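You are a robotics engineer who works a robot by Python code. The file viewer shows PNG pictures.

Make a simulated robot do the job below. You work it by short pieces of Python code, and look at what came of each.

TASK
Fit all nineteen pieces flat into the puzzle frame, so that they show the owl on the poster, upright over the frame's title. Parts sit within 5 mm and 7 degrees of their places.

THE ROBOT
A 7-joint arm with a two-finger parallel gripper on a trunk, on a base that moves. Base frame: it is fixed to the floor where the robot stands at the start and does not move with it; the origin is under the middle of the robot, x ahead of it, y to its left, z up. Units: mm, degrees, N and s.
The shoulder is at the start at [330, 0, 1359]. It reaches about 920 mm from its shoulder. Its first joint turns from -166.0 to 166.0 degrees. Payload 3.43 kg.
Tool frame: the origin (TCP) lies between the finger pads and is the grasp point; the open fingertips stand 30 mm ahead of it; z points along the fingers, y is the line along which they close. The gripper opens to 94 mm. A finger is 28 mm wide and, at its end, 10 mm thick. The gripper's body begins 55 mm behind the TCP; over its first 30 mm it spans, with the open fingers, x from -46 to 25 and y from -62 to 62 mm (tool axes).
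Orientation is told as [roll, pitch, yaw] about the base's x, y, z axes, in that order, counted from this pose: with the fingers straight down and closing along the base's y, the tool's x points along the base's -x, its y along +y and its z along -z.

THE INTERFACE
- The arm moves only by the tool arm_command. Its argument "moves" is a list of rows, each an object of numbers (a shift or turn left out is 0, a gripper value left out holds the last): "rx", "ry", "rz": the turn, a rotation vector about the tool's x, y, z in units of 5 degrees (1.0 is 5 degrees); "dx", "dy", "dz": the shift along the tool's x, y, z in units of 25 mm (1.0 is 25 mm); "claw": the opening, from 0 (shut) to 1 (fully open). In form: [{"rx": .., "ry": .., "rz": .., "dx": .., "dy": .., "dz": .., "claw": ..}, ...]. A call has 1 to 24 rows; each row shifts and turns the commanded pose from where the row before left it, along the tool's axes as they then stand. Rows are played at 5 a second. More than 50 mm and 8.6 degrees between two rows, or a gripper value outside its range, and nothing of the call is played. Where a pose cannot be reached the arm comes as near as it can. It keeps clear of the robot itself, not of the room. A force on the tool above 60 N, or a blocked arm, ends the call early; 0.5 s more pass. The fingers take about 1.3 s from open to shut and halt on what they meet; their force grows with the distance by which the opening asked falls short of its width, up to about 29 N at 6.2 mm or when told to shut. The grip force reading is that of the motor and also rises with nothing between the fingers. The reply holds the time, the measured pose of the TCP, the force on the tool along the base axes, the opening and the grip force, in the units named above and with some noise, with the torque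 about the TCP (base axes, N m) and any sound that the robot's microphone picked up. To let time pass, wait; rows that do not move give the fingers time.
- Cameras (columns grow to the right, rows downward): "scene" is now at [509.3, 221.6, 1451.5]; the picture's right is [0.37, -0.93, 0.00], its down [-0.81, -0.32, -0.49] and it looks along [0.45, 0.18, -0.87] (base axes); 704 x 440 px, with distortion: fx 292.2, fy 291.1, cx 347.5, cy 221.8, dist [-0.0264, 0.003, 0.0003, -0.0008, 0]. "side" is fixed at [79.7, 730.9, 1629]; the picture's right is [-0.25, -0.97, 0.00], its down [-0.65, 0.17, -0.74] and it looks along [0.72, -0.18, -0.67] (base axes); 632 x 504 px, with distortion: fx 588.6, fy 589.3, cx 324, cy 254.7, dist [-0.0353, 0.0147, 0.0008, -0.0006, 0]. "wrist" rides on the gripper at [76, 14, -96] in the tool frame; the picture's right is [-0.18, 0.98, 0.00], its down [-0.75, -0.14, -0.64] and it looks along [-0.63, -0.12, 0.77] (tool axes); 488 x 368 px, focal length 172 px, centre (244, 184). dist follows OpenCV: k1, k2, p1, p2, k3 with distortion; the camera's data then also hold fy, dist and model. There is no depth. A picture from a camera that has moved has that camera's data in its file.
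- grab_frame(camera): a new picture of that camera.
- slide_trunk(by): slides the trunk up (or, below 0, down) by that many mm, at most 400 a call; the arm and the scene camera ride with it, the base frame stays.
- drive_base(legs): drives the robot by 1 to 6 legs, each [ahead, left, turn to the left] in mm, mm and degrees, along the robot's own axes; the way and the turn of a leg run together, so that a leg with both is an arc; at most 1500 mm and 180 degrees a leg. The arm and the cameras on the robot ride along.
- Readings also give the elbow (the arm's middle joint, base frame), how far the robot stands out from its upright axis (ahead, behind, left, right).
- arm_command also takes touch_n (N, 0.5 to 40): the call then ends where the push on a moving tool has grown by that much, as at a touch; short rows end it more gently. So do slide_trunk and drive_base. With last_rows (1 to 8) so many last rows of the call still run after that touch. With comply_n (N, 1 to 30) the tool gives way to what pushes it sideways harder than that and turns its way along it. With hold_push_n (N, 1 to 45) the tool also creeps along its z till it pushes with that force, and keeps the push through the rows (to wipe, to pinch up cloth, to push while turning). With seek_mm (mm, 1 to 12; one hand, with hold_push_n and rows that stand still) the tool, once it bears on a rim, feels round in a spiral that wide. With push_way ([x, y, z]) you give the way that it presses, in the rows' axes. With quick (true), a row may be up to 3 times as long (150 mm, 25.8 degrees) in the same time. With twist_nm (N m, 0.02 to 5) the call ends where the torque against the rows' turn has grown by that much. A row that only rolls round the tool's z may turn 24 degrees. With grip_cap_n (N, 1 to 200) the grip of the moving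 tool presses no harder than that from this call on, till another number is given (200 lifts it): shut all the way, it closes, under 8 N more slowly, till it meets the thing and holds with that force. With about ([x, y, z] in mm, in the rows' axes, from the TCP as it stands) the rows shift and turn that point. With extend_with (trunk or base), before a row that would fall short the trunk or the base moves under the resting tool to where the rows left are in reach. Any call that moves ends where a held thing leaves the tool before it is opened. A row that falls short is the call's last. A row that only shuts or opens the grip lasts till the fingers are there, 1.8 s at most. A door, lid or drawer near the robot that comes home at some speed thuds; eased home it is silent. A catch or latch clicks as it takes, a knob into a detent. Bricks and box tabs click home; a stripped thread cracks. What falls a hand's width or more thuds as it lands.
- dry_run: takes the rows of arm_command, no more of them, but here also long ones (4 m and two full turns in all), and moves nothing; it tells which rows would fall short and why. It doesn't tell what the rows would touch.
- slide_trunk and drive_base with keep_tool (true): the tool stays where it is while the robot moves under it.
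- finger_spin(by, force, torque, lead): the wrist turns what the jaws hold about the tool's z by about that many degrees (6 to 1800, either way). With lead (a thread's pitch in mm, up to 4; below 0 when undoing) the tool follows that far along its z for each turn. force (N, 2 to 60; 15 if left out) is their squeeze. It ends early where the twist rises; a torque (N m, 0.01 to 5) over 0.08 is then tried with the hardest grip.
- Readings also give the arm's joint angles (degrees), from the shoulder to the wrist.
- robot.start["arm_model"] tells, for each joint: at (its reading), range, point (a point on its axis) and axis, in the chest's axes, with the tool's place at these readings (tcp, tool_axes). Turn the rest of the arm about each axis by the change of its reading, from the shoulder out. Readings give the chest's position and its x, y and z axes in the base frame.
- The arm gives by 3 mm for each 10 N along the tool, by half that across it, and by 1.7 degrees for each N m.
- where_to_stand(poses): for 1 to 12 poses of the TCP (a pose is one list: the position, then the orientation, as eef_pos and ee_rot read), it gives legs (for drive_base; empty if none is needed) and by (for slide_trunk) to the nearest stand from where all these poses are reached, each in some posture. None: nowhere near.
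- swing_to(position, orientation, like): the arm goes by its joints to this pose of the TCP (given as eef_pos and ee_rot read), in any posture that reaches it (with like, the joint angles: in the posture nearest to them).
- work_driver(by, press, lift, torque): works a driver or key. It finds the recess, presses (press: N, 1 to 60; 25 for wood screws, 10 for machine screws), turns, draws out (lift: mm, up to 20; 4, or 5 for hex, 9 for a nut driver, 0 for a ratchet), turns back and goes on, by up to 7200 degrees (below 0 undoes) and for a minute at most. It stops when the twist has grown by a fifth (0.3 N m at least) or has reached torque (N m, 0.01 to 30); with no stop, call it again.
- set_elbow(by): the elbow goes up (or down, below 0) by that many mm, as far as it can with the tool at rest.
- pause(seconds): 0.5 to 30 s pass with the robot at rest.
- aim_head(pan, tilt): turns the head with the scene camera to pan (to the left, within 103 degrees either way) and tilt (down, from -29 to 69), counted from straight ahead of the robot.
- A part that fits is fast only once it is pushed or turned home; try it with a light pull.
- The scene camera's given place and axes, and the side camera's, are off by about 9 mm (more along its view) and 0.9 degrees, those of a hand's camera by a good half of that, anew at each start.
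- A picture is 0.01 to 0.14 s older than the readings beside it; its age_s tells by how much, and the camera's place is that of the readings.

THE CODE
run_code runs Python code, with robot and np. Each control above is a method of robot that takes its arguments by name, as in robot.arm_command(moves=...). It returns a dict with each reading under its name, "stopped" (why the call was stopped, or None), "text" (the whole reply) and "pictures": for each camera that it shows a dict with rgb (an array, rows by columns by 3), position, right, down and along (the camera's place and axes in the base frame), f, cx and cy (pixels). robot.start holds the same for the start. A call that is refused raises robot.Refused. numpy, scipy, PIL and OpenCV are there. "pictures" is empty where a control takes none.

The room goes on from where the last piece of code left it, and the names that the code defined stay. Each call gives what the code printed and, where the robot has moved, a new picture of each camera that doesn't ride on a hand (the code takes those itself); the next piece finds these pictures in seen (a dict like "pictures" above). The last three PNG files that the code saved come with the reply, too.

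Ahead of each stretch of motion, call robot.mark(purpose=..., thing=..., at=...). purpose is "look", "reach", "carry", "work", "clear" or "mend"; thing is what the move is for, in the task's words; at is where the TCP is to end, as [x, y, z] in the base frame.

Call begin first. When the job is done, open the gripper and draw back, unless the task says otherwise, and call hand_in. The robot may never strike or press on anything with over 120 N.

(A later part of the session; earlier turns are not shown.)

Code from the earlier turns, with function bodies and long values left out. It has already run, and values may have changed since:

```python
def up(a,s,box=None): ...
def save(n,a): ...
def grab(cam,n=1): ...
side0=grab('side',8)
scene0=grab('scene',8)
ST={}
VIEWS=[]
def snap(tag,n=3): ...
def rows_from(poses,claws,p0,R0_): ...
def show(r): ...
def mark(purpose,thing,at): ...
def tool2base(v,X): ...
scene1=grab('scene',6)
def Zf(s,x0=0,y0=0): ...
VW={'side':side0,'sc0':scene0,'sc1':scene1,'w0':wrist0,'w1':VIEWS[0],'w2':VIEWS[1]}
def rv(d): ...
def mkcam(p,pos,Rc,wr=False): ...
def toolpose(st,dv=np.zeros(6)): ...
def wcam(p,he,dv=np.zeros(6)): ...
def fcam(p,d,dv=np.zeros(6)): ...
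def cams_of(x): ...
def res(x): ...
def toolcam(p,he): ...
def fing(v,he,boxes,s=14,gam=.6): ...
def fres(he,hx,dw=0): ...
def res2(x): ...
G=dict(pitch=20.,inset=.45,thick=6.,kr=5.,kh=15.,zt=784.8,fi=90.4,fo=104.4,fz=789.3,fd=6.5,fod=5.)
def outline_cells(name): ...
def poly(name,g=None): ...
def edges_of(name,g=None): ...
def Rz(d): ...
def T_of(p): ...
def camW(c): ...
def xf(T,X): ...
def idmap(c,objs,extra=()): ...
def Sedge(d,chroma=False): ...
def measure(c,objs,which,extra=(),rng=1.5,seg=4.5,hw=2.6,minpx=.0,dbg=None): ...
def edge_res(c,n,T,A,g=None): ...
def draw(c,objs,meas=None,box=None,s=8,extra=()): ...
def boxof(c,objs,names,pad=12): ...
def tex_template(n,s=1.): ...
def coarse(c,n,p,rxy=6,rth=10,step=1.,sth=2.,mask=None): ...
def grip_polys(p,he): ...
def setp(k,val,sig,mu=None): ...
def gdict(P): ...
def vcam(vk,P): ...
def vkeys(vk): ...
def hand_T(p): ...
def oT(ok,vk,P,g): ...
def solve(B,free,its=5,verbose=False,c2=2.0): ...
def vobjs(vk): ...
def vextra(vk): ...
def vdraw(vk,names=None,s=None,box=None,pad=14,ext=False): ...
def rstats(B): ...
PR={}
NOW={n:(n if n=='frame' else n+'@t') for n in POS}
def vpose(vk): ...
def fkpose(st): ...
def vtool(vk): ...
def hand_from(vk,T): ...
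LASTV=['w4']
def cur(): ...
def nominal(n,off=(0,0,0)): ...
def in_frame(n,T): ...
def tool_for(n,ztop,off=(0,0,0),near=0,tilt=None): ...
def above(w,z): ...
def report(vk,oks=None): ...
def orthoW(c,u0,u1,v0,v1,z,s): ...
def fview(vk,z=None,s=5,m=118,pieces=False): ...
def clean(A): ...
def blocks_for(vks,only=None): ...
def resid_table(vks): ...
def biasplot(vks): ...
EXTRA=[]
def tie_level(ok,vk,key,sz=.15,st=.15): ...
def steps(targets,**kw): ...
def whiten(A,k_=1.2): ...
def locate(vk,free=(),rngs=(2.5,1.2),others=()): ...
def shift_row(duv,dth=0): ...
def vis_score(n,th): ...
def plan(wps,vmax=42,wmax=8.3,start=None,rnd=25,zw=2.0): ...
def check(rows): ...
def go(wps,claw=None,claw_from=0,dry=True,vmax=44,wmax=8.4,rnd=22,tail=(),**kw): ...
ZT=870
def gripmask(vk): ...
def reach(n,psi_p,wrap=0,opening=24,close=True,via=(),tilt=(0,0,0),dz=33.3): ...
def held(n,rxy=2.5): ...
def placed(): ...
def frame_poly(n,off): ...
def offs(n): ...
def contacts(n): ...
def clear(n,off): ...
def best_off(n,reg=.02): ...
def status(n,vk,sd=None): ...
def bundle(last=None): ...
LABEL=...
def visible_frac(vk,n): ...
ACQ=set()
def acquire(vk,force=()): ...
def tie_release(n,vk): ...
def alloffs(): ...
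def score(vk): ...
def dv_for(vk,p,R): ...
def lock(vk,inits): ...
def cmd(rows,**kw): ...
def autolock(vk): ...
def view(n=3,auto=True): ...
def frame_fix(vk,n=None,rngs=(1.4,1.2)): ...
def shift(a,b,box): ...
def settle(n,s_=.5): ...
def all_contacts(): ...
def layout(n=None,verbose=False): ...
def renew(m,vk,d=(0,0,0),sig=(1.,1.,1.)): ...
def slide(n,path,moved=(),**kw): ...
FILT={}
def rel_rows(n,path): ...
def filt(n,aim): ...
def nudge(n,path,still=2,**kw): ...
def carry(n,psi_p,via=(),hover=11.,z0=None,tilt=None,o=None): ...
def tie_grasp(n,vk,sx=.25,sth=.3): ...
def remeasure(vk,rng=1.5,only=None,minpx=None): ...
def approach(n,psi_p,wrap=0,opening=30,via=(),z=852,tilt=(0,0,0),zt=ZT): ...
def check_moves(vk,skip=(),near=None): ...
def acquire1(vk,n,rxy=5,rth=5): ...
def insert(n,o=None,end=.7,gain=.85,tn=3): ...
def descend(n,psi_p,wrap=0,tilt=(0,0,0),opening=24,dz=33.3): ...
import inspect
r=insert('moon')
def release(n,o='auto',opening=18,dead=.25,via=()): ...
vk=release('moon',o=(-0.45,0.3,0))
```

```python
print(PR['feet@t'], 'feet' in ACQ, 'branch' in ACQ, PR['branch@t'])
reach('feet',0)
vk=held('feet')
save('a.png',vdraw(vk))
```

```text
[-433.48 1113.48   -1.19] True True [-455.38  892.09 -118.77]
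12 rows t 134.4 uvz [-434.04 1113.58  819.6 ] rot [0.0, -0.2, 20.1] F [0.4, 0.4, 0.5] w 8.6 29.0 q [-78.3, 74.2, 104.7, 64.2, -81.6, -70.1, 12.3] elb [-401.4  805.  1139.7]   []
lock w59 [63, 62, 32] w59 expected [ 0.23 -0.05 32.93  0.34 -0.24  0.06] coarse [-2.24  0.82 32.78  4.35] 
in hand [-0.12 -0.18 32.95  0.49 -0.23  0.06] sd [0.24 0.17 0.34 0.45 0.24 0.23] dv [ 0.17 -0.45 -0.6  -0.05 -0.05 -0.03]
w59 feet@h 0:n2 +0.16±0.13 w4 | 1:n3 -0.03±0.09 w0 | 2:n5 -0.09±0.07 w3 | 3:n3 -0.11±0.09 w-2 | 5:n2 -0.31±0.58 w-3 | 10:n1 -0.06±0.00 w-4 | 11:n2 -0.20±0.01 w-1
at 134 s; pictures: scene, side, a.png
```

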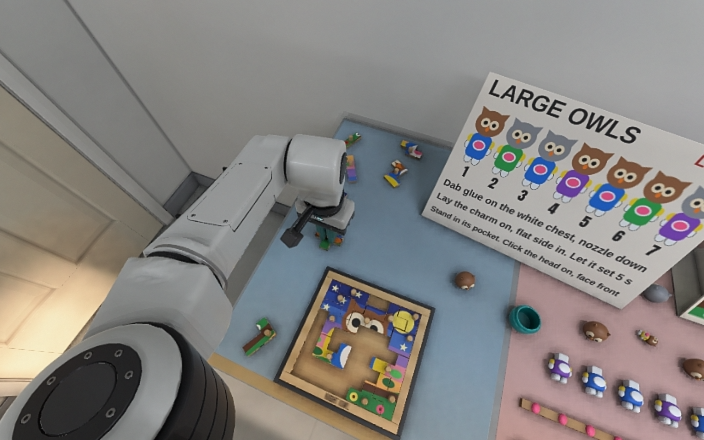

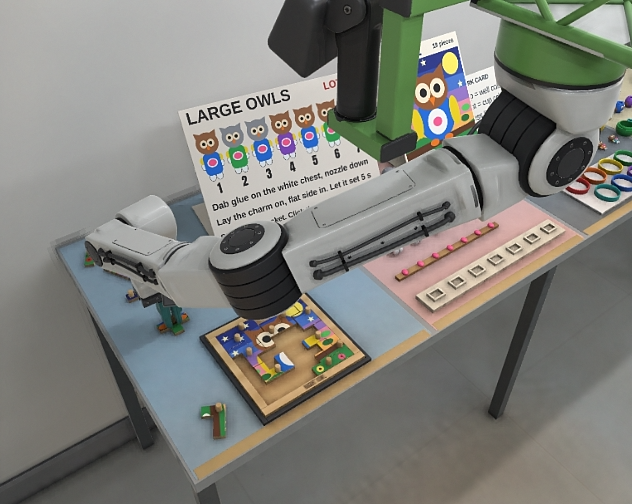

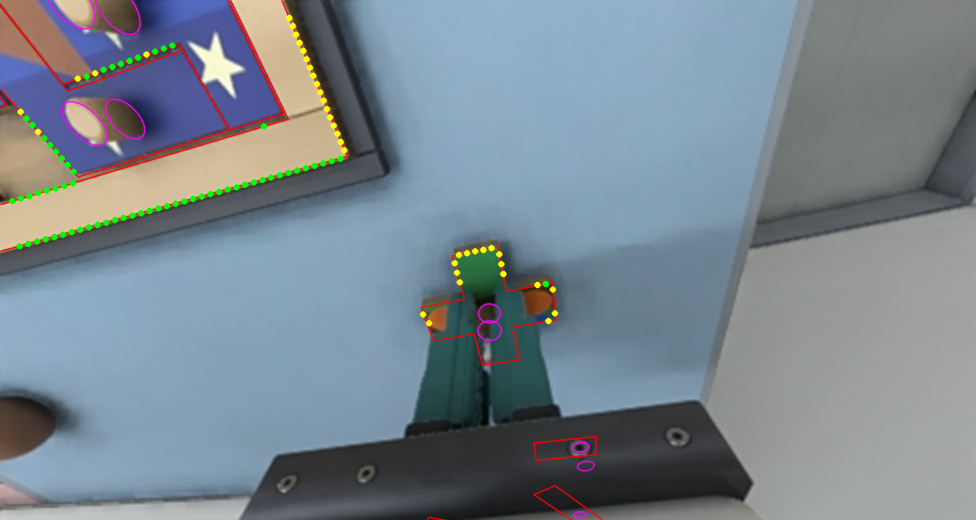

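```python
if not any(e[2][1:]==('feet@h','grasp') for e in EXTRA if len(e)>2 and isinstance(e[2],tuple) and len(e[2])==3): tie_grasp('feet',vk); print('tied')
vk=carry('feet',0,hover=12)
save('a.png',vdraw(vk))
```

```text
tied
aim [ 0.77 -0.03  0.21] {'U': np.float64(0.49), 'flow': np.float64(0.68), 'frame': np.float64(0.86)}
12 rows t 137.1 uvz [-297.01  879.18  837.9 ] rot [-0.1, 0.5, 21.6] F [0.2, 0.3, -0.3] w 8.6 28.8 q [-111.3, 79.9, 120.1, 120.8, -64.8, -70.8, -16.4] elb [-411.1  597.8 1164.3]   []
lock w60 [164, 164, 164]    this view: U [-0.1   0.32 -0.43] ±0.42 n22; starL [ 0.2  -0.27 -0.1 ] ±0.56 n11
w60 feet off [  2.36   0.11   0.61 804.16] clear {'U': np.float64(0.43), 'flow': np.float64(-0.88), 'frame': np.float64(0.94)} tool [-0.05  0.43 21.68] dv [ 0.46 -1.46 -0.81  0.07 -0.05  0.08] sd 
   hand [-0.1  -0.18 32.93  0.48 -0.27  0.02]
at 137 s; pictures: scene, side, a.png
```

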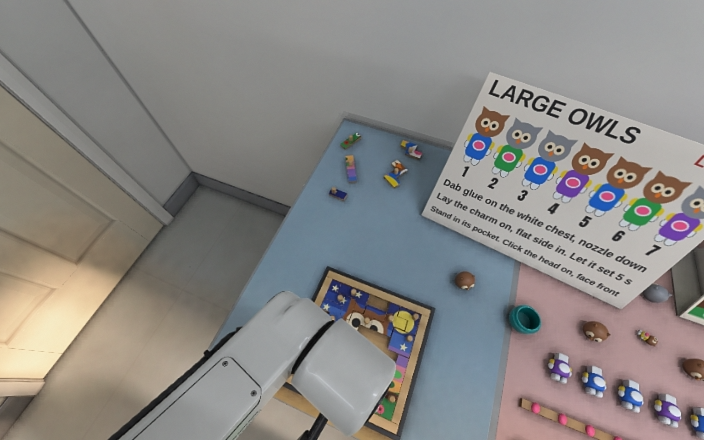

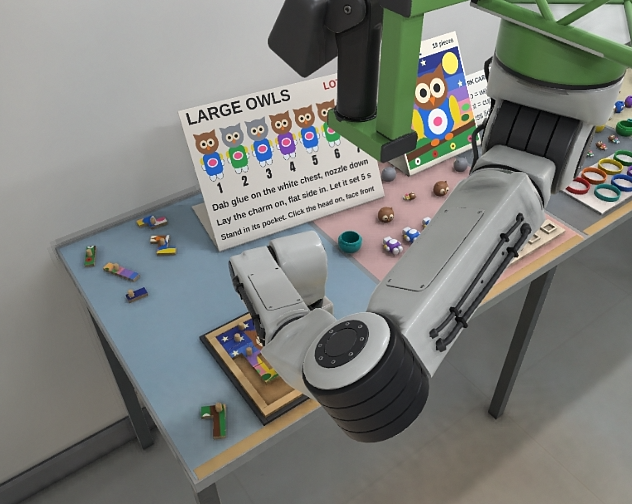

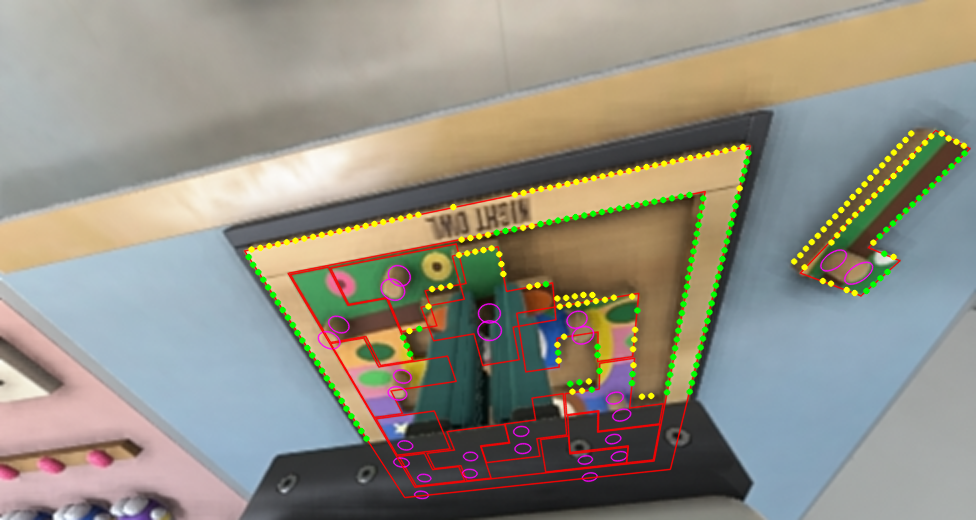

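```python
r=insert('feet',gain=.95)
```

```text
aim [ 0.77 -0.03  0.21] {'U': np.float64(0.5), 'flow': np.float64(0.68), 'frame': np.float64(0.86)}
t 139.3 uvz [-297.14  878.58  824.2 ] rot [0.0, -0.1, 21.1] F [0.1, -0.3, 0.3] w 8.6 29.0 q [-111.5, 78.9, 121.3, 119.7, -63.2, -69.6, -15.5] elb [-412.   595.  1157.1]   []
lock w61 [154, 154, 154]    this view: U! [-0.04  0.59 -0.35] ±0.40 n22; starL [ 0.24 -0.36  0.03] ±0.64 n10
w61 feet off [  0.99  -0.     0.12 791.69] clear {'U': np.float64(0.87), 'flow': np.float64(0.7), 'frame': np.float64(0.9)} tool [ 0.12 -0.07 21.18] dv [ 0.23 -0.32  0.42  0.1   0.07  0.08] sd 
   hand [-0.1  -0.18 32.93  0.48 -0.27  0.02]
   cmd [ -1.52  -0.14  -0.4  -12.32] err [ 0.15  0.02 -0.1  -0.15] dq [-0.2 -1.   1.2 -1.1  1.6  1.2  0.9]
at 139 s; pictures: scene, side
```

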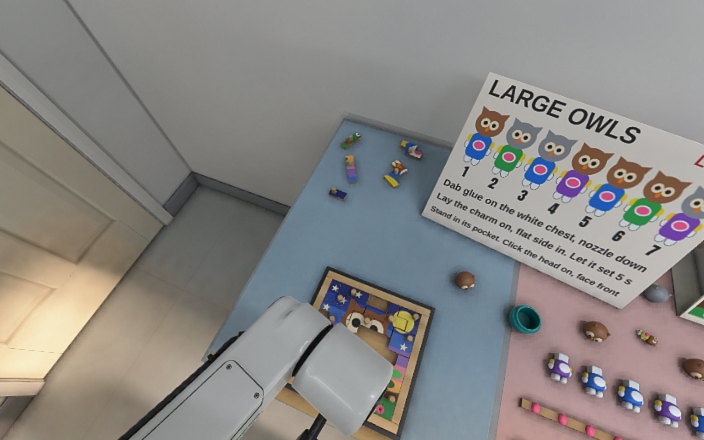

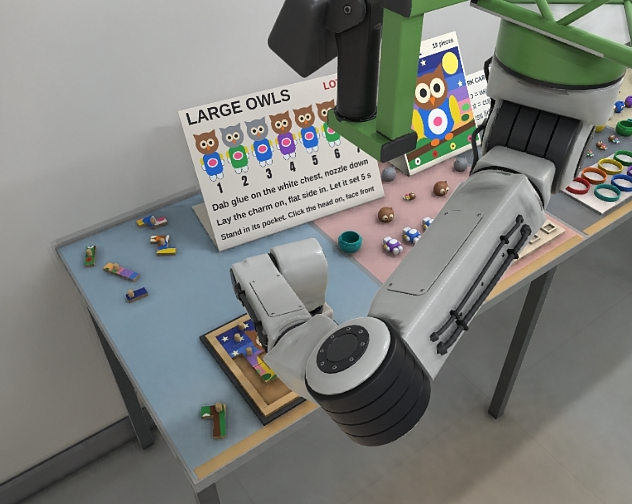

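```python
vk=release('feet',dead=.5)
save('a.png',fview(vk))
```

```text
future min gaps {'red': np.float64(0.8), 'branch': np.float64(0.81), 'strip': np.float64(0.7), 'beak': np.float64(0.41), 'chest': np.float64(0.28), 'dom': np.float64(0.88), 'P': np.float64(0.61)}
best final [ 0.56 -0.19 -0.19] now [  0.99  -0.     0.12 791.69] filt [ 0.99 -0.    0.12]
t 140.4 uvz [-297.23  878.62  824.  ] rot [0.1, -0.2, 20.6] F [0.3, 0.0, 0.6] w 17.8 0.0 q [-111.5, 78.9, 121.4, 119.6, -63.3, -69.5, -15.0] elb [-413.2  592.5 1161.3]   []
lock w62 [153, 153, 153]    this view: U [ 0.02 -0.05 -0.21] ±0.47 n15; starL [ 0.16 -0.38  0.07] ±0.62 n8
w62 feet off [  1.04   0.05  -0.4  791.14] clear {'U': np.float64(0.68), 'flow': np.float64(0.55), 'frame': np.float64(0.9)} tool [ 0.12 -0.09 20.68] dv [ 0.31 -0.3   0.3  -0.02  0.11  0.08] sd 
   by hand pose [  0.91   0.14  -0.38 791.38] aimed [ 0.99 -0.   -0.19]
{'eyeR': [-1.2, 0.16, -0.08], 'T': [0.67, -0.93, 0.08], 'feet': [1.04, 0.05, -0.4], 'eyeL': [-0.27, -0.12, 0.29], 'moon': [-0.5, -0.16, 0.02], 'leaf': [0.43, -0.5, 0.15], 'stars': [-0.59, -0.4, -0.23], 'flow': [0.89, 0.19, -0.12], 'U': [0.9, 0.22, -0.65], 'starL': [-0.08, -0.09, -0.08], 'sq': [0.27, -0.64, -0.15], 'L': [-1.71, -0.08, 0.37]}
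at 140 s; pictures: scene, side, a.png
```

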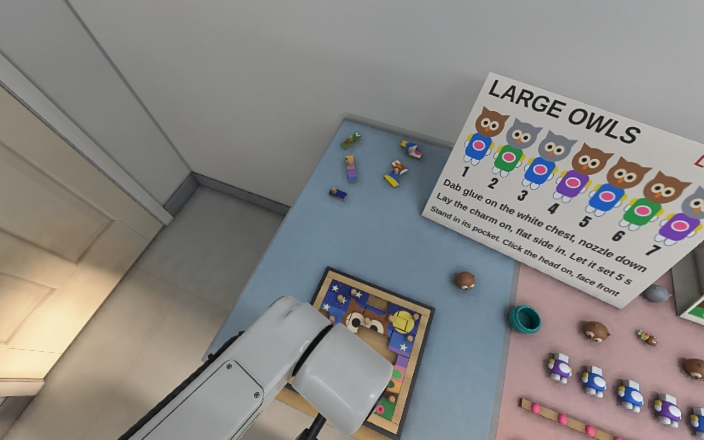

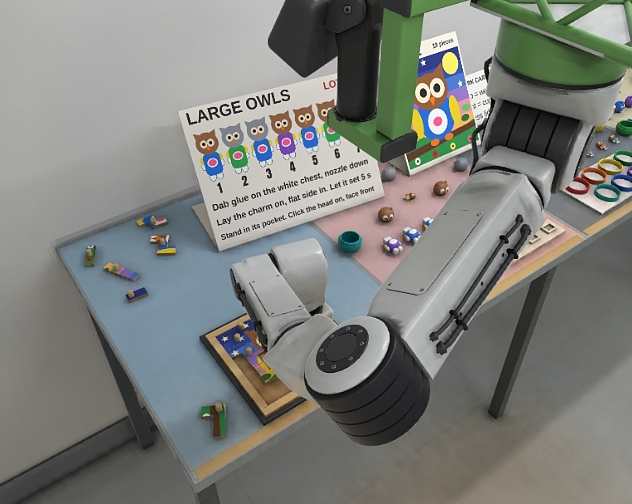

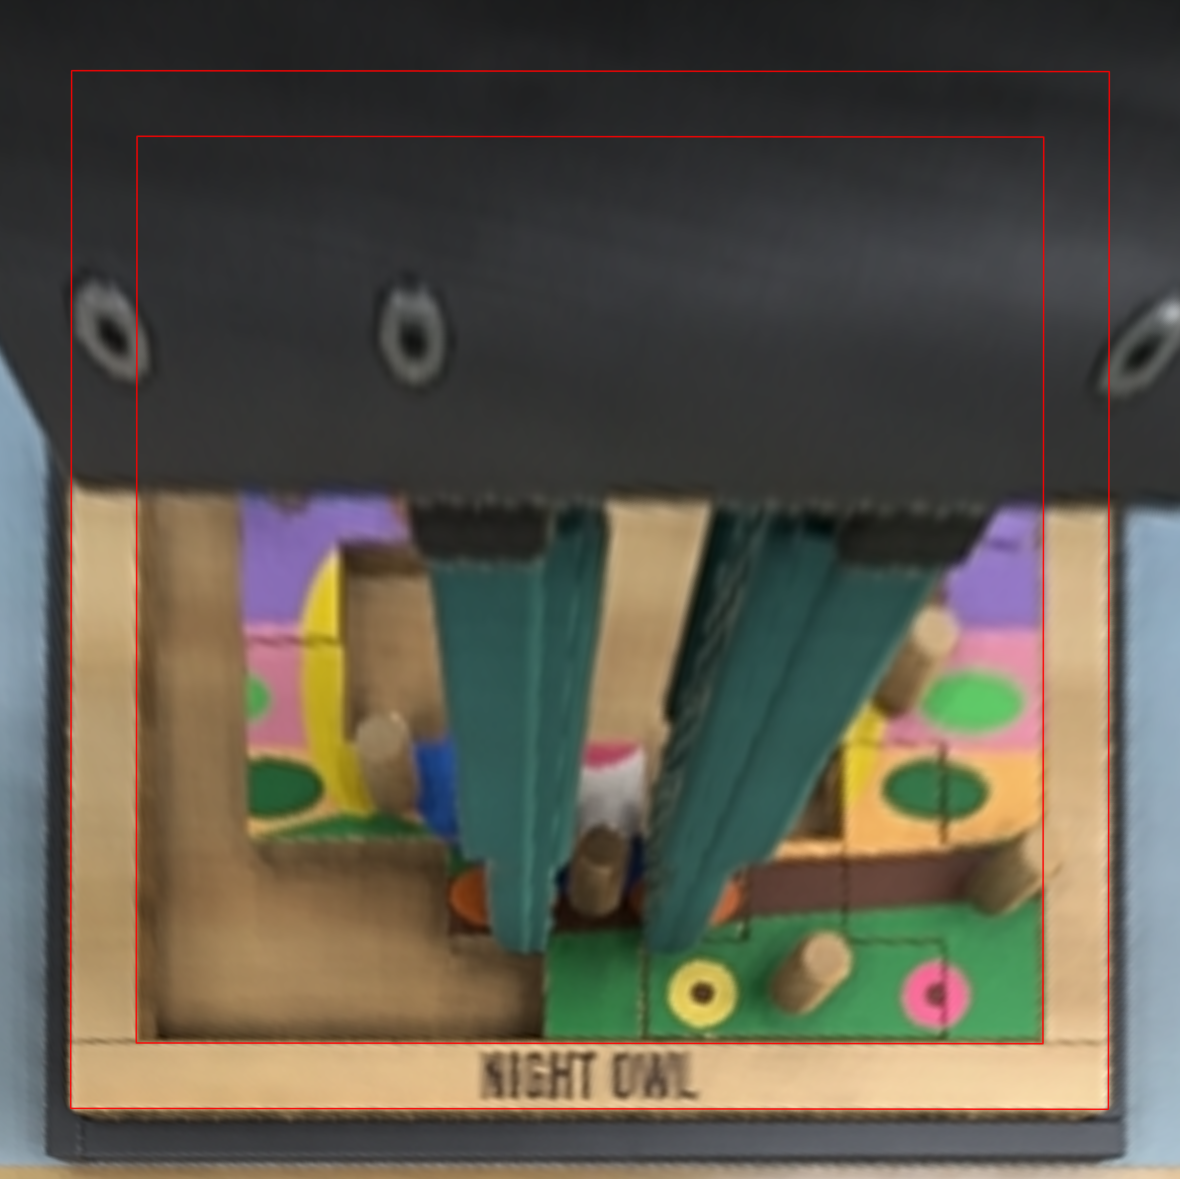

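```python
reach('branch',75)
vk=held('branch')
save('a.png',vdraw(vk))
```

```text
11 rows t 143.7 uvz [-456.42  891.63  819.8 ] rot [-0.2, 0.0, -22.1] F [0.3, 0.5, 0.0] w 8.8 29.0 q [-109.4, 83.0, 119.3, 92.3, -80.8, -61.5, 56.8] elb [-419.1  609.2 1186.7]   []
lock w63 [36, 36, 36] w63 expected [ -1.44  -0.54  33.3  -75.18   0.09   0.25] coarse [ -0.24  -1.99  33.15 -77.18] 
in hand [ -1.47  -0.07  33.31 -74.75   0.09   0.27] sd [0.24 0.22 0.39 0.34 0.24 0.24] dv [-0.24  0.36 -0.43 -0.01  0.1   0.08]
w63 branch@h 0:n3 +0.04±0.21 w0 | 1:n2 -0.09±0.01 w4 | 2:n6 -0.58±0.26 w2 | 3:n4 -0.01±0.14 w2 | 4:n8 -0.24±0.20 w-3 | 5:n2 -0.03±0.01 w-4
at 144 s; pictures: scene, side, a.png
```

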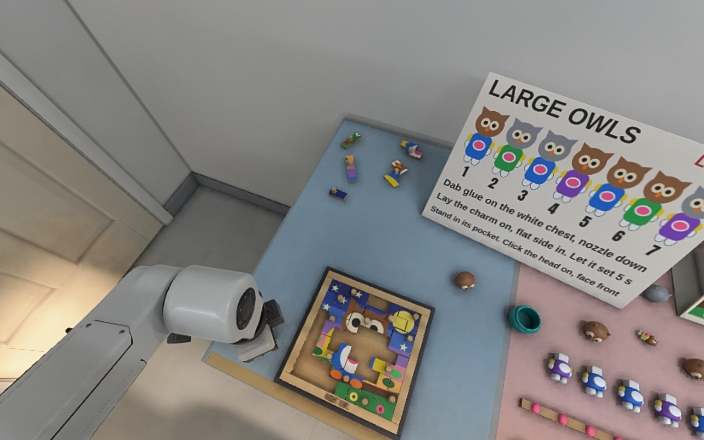

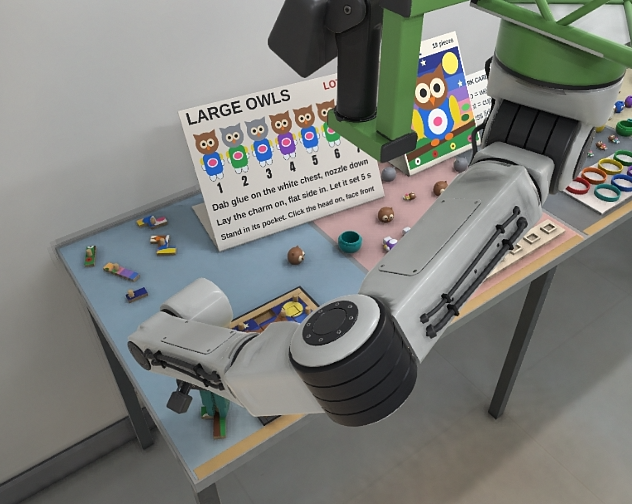

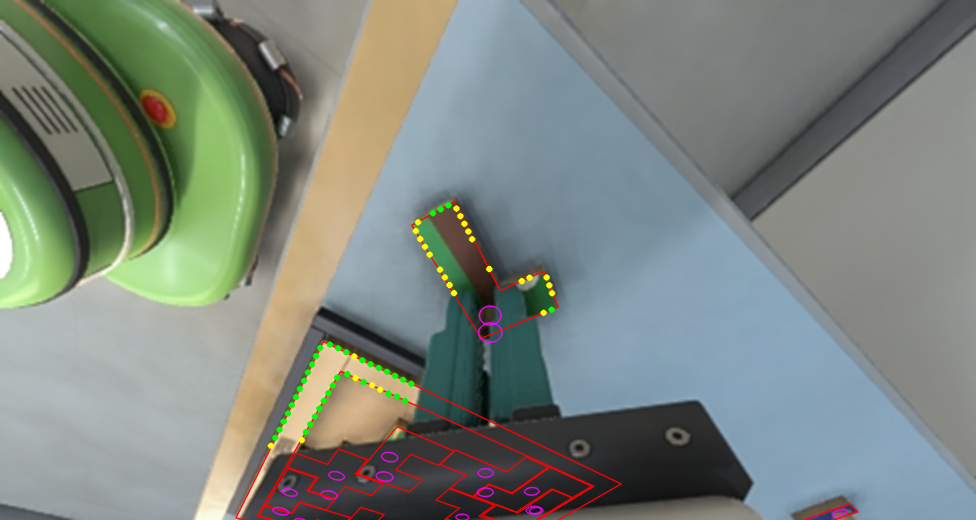

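```python
tie_grasp('branch',vk)
vk=carry('branch',75,hover=12)
save('a.png',vdraw(vk))
```

```text
aim [ 0.48  0.08 -0.2 ] {'frame': np.float64(0.97), 'U': np.float64(1.13), 'feet': np.float64(1.45)}
19 rows t 147.8 uvz [-373.93  878.87  835.8 ] rot [0.0, -0.3, 96.0] F [1.0, 0.4, 0.7] w 8.8 29.1 q [-116.2, 78.1, 115.0, 109.7, -69.2, -71.3, -73.8] elb [-399.8  568.9 1157.8]   []
lock w64 [251, 251, 252]    this view: eyeR [-0.01 -0.09 -0.16] ±0.19 n32; T [0.08 0.06 0.04] ±0.19 n35; feet [-0.03 -0.03 -0.28] ±0.13 n27; eyeL [ 0.17 -0.06  0.14] ±0.28 n33; U [ 0.08 -0.26  0.5 ] ±0.37 n21; starL [ 0.25  0.12 -0.38] ±0.43 n18; sq [-0.04  0.05  0.29] ±0.15 n31
w64 branch off [  1.74  -0.34  -0.69 802.52] clear {'frame': np.float64(0.47), 'U': np.float64(1.81), 'feet': np.float64(0.15)} tool [-0.04 -0.23 96.  ] dv [-1.16  0.13  0.02 -0.06 -0.05  0.  ] sd 
   hand [ -1.43  -0.27  33.31 -75.15   0.07   0.24]
at 148 s; pictures: scene, side, a.png
```

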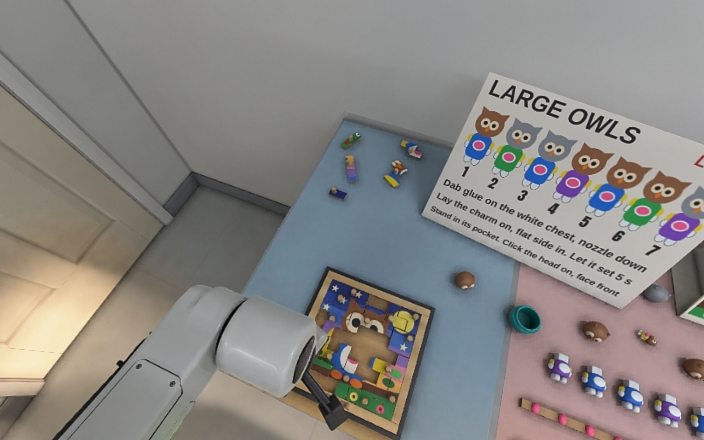

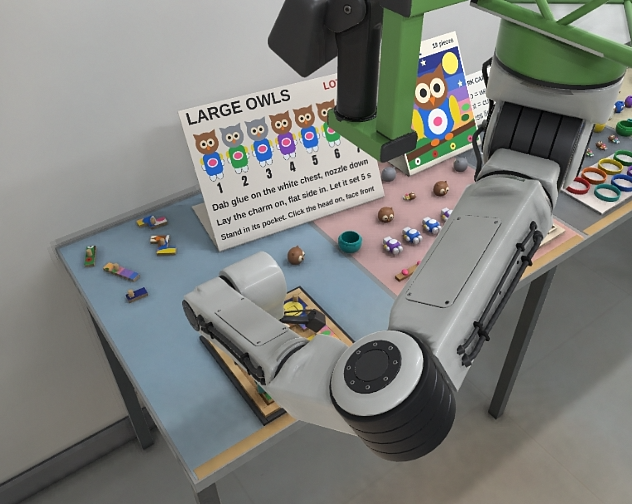

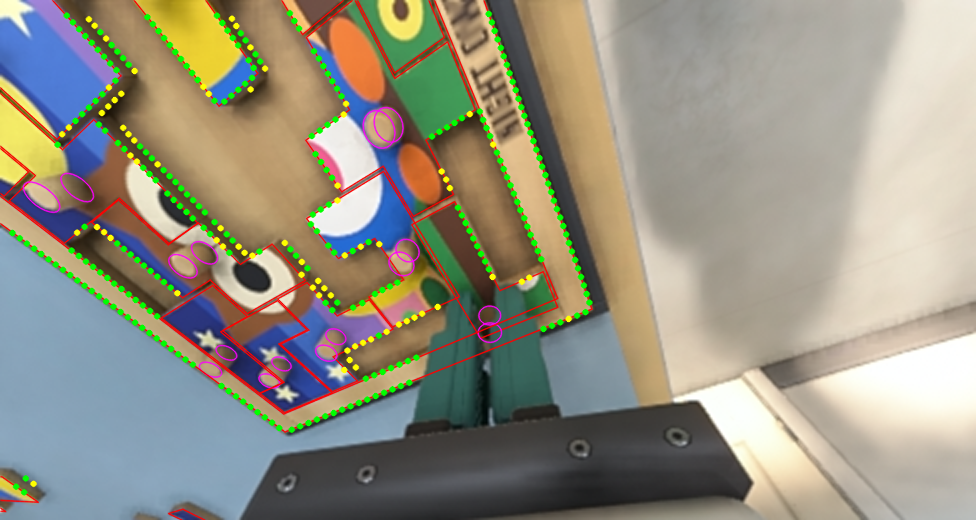

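```python
r=insert('branch',o=best_off('branch'),gain=.9)
```

```text
aim [ 0.47  0.05 -0.22] {'frame': np.float64(0.93), 'U': np.float64(1.13), 'feet': np.float64(1.37)}
t 150.0 uvz [-375.52  878.1   825.7 ] rot [0.0, -0.2, 96.5] F [0.6, 0.0, -0.1] w 8.8 29.2 q [-115.9, 77.0, 115.5, 108.5, -68.3, -70.9, -73.9] elb [-399.8  571.6 1151.8]   []
lock w65 [265, 265, 265]    this view: eyeR [-0.03 -0.05 -0.19] ±0.19 n34; T [0.05 0.07 0.07] ±0.21 n32; feet [-0.03 -0.05  0.03] ±0.11 n30; eyeL [ 0.09 -0.09  0.08] ±0.26 n34; U [ 0.02 -0.16  0.25] ±0.34 n23; starL [ 0.15  0.04 -0.03] ±0.35 n23; sq [-0.02  0.05  0.18] ±0.14 n30
w65 branch off [  1.2    0.91  -0.24 792.38] clear {'frame': np.float64(1.79), 'U': np.float64(0.25), 'feet': np.float64(0.62)} tool [-0.04 -0.19 96.5 ] dv [ 1.09 -0.11 -0.02 -0.01 -0.04 -0.01] sd 
   hand [ -1.45  -0.3   33.3  -75.18   0.08   0.23]
   cmd [ -1.14   0.35   0.47 -10.68] err [ 0.61  0.9  -0.02  0.54] dq [ 0.3 -1.1  0.5 -1.2  0.9  0.4 -0.1]
at 150 s; pictures: scene, side
```

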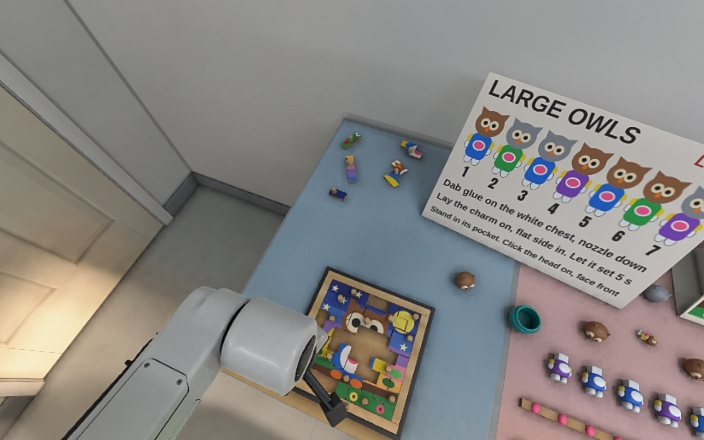

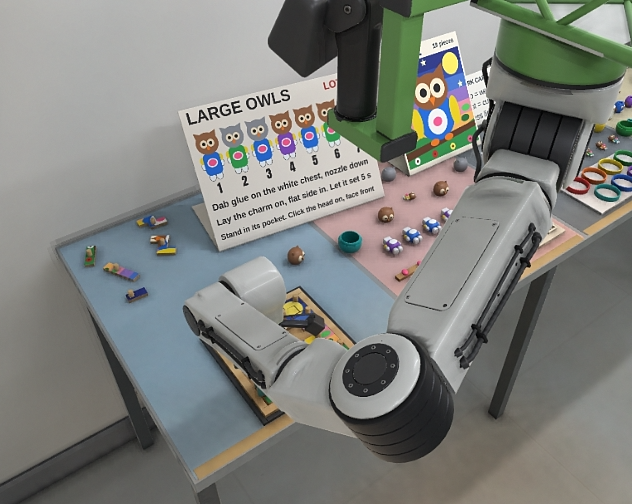

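```python
vk=release('branch')
save('a.png',fview(vk))
print(ST.keys())
print({k:v for k,v in ST.items() if k not in('pictures','text')})
```

```text
future min gaps {'red': np.float64(0.9), 'strip': np.float64(0.7), 'beak': np.float64(0.45), 'chest': np.float64(0.27), 'dom': np.float64(0.88), 'P': np.float64(0.62)}
best final [-0.27  0.04  0.41] now [  1.2    0.91  -0.24 792.38] filt [ 1.2   0.91 -0.24]
t 151.1 uvz [-377.01  878.15  824.9 ] rot [0.0, -0.1, 96.9] F [-1.0, 1.1, -0.2] w 18.2 0.1 q [-116.1, 76.8, 115.5, 108.0, -68.3, -70.8, -73.9] elb [-397.2  570.9 1150.6]   []
lock w66 [258, 258, 258]    this view: eyeR [-0.12 -0.1  -0.36] ±0.19 n37; T [0.02 0.05 0.01] ±0.21 n31; feet [-0.01 -0.01  0.05] ±0.10 n30; eyeL [ 0.05 -0.07  0.21] ±0.26 n38; U [ 0.13 -0.17  0.4 ] ±0.32 n23; starL [ 0.15  0.06 -0.11] ±0.35 n23; sq [-0.01  0.05  0.08] ±0.14 n26
w66 branch off [ -0.77   0.29   0.4  791.14] clear {'frame': np.float64(0.09), 'U': np.float64(0.31), 'feet': np.float64(2.49)} tool [-0.04 -0.14 97.01] dv [ 0.25  0.19 -0.93  0.05 -0.04  0.11] sd 
   by hand pose [ -0.85   0.27   0.28 790.67] aimed [-0.27  0.04  0.41]
{'eyeR': [-1.21, 0.13, -0.13], 'T': [0.69, -0.92, 0.09], 'feet': [0.96, -0.04, -0.59], 'eyeL': [-0.26, -0.14, 0.3], 'moon': [-0.5, -0.16, 0.02], 'leaf': [0.43, -0.5, 0.15], 'stars': [-0.59, -0.4, -0.23], 'flow': [0.89, 0.18, -0.12], 'branch': [-0.77, 0.29, 0.4], 'U': [0.88, 0.08, -0.36], 'starL': [-0.07, -0.09, -0.08], 'sq': [0.22, -0.58, 0.09], 'L': [-1.72, -0.08, 0.37]}
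dict_keys(['stopped', 'time', 'eef_pos', 'ee_rot', 'contact_force', 'torque', 'gripper_width', 'gripper_force', 'joint angles', 'elbow', 'trunk travel left (down, up)', 'robot x, y, heading', 'stands out', 'chest position', 'chest axes', 'head pan, tilt', 'arm_model', "joints allow a turn about the tool's z of", 'stopped in row 10', 'mean force'])
{'stopped': None, 'time': 151.1, 'eef_pos': [677.7, 673.8, 824.9], 'ee_rot': [0.0, -0.1, 96.9], 'contact_force': [-1.0, 1.1, -0.2], 'torque': [0.05, 0.01, 0.01], 'gripper_width': 18.2, 'gripper_force': 0.1, 'joint angles': [-116.1, 76.8, 115.5, 108.0, -68.3, -70.8, -73.9], 'elbow': [384.6, 579.5, 1150.6], 'trunk travel left (down, up)': [-446.0, 164.0], 'robot x, y, heading': [320.5, 191.7, 21.7], 'stands out': [563.0, 450.0, 439.0, 322.0], 'chest position': [627.6, 315.6, 1251.3], 'chest axes': [[0.9285, 0.3712, -0.0001], [-0.3712, 0.9285, -0.0001], [0.0, 0.0002, 1.0]], 'head pan, tilt': [21.6, 60.7], 'arm_model': {'at': [-39.44, 75.78, 87.04, 109.68, -77.52, -97.47, -69.07], 'range': [[-164.0, 164.0], [-66.0, 124.0], [-147.0, 147.0], [2.0, 147.0], [-164.0, 164.0], [-115.0, 115.0], [-172.0, 172.0]], 'point': [[-0.3, -0.1, 100.3], [-0.3, -0.1, 0.3], [83.0, 68.5, -27.0], [301.7, 199.7, -88.9], [373.6, 114.4, -83.3], [392.5, -115.9, -54.2], [392.5, -115.9, -124.2]], 'axis': [[0.0002, 0.0001, -1.0], [0.6352, -0.7723, 0.0001], [0.7487, 0.6158, -0.2455], [-0.1564, -0.1957, -0.9681], [0.3545, -0.926, 0.1299], [-0.9339, -0.3575, -0.0001], [0.0001, 0.0001, -1.0]], 'slides': [False, False, False, False, False, False, False], 'tcp': [392.5, -115.9, -259.2], 'tool_axes': [[-1.0, -0.0003, -0.0001], [-0.0003, 1.0, 0.0001], [0.0001, 0.0001, -1.0]]}, "joints allow a turn about the tool's z of": [250.0, -130.0], 'stopped in row 10': "the force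 on the tool changed by as much as was asked; the commanded pose now lies on the row's line, as far along as the tool got", 'mean force': [0.09, 0.21, -0.47]}
at 151 s; pictures: scene, side, a.png
```

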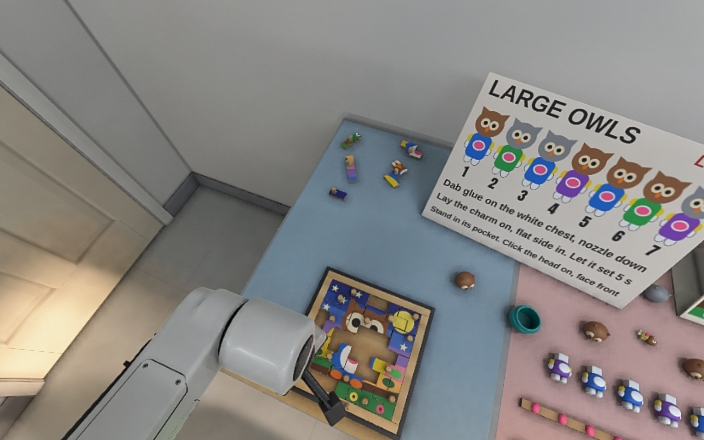

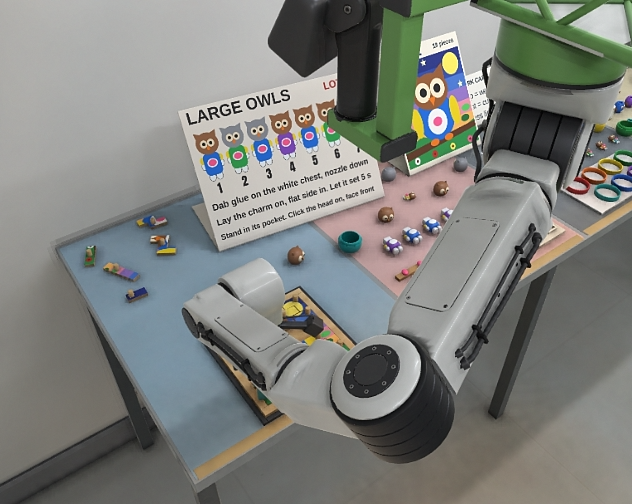

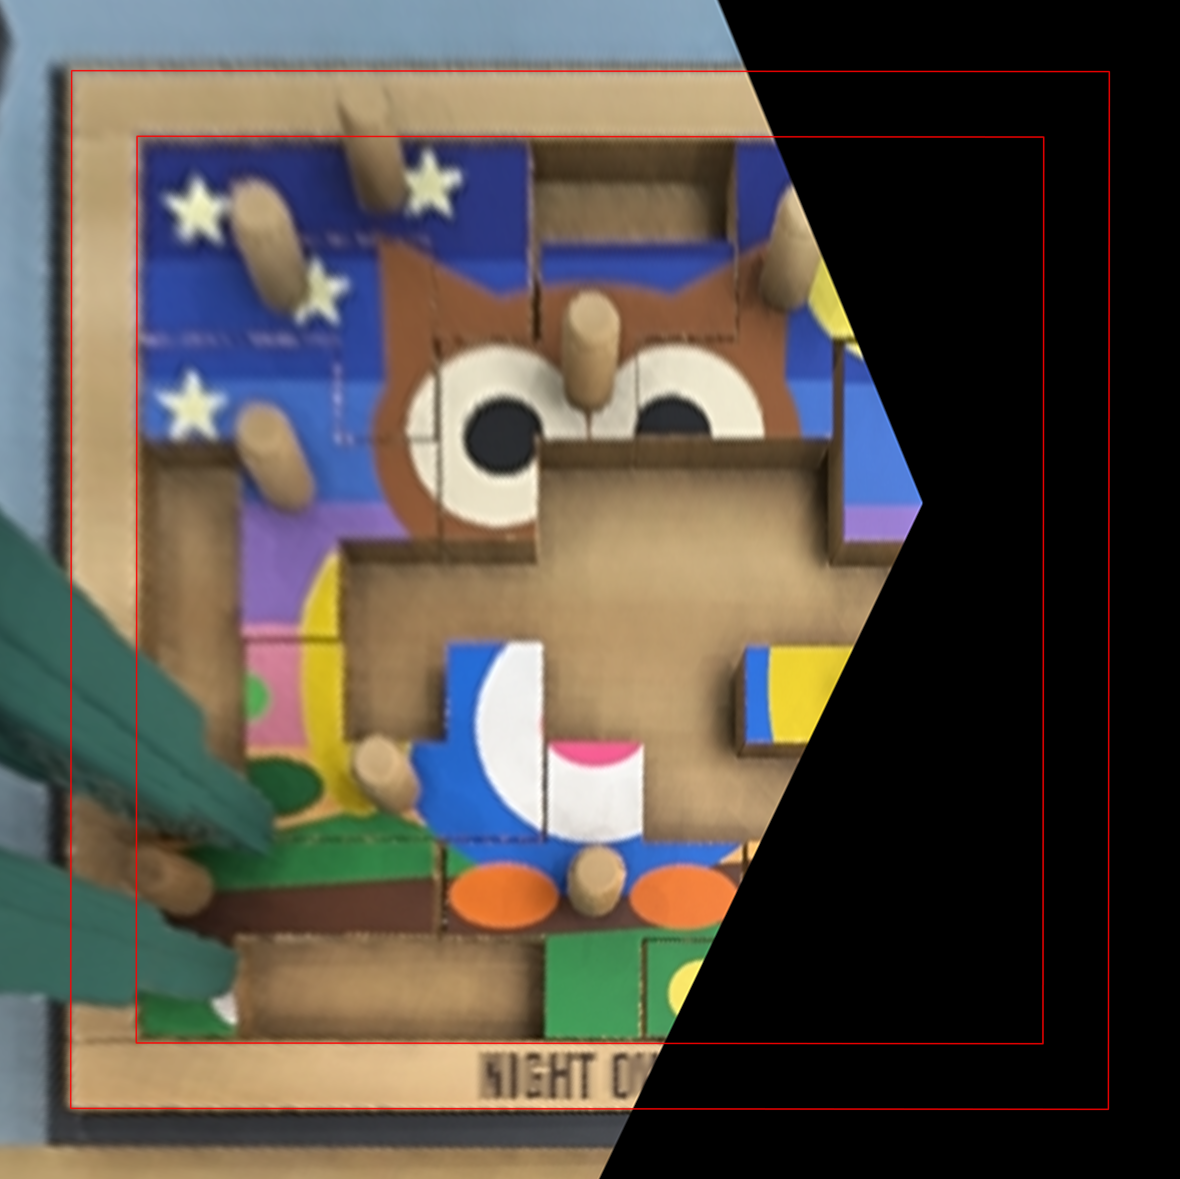

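```python
import types
names=[(k,type(v).__name__) for k,v in globals().items() if not k.startswith('_') and not isinstance(v,(types.ModuleType,))]
sc_now=grab('scene',8); sd_now=grab('side',8)
print([ (k, VW[k]['position'] if 'position' in VW[k] else None) for k in VW if not k.startswith('w')])
print(len(VIEWS), type(VIEWS[0]) if VIEWS else None)
save('a.png',up(side0['rgb'],2))
save('b.png',up(scene0['rgb'],2))
save('c.png',up(scene1['rgb'],2))
```

```text
[('side', array([  79.7,  730.9, 1629. ])), ('sc0', array([ 509.3,  221.6, 1451.5])), ('sc1', array([ 711.2,  588. , 1341.4]))]
2 <class 'dict'>
at 151 s; pictures: a.png, b.png, c.png
```

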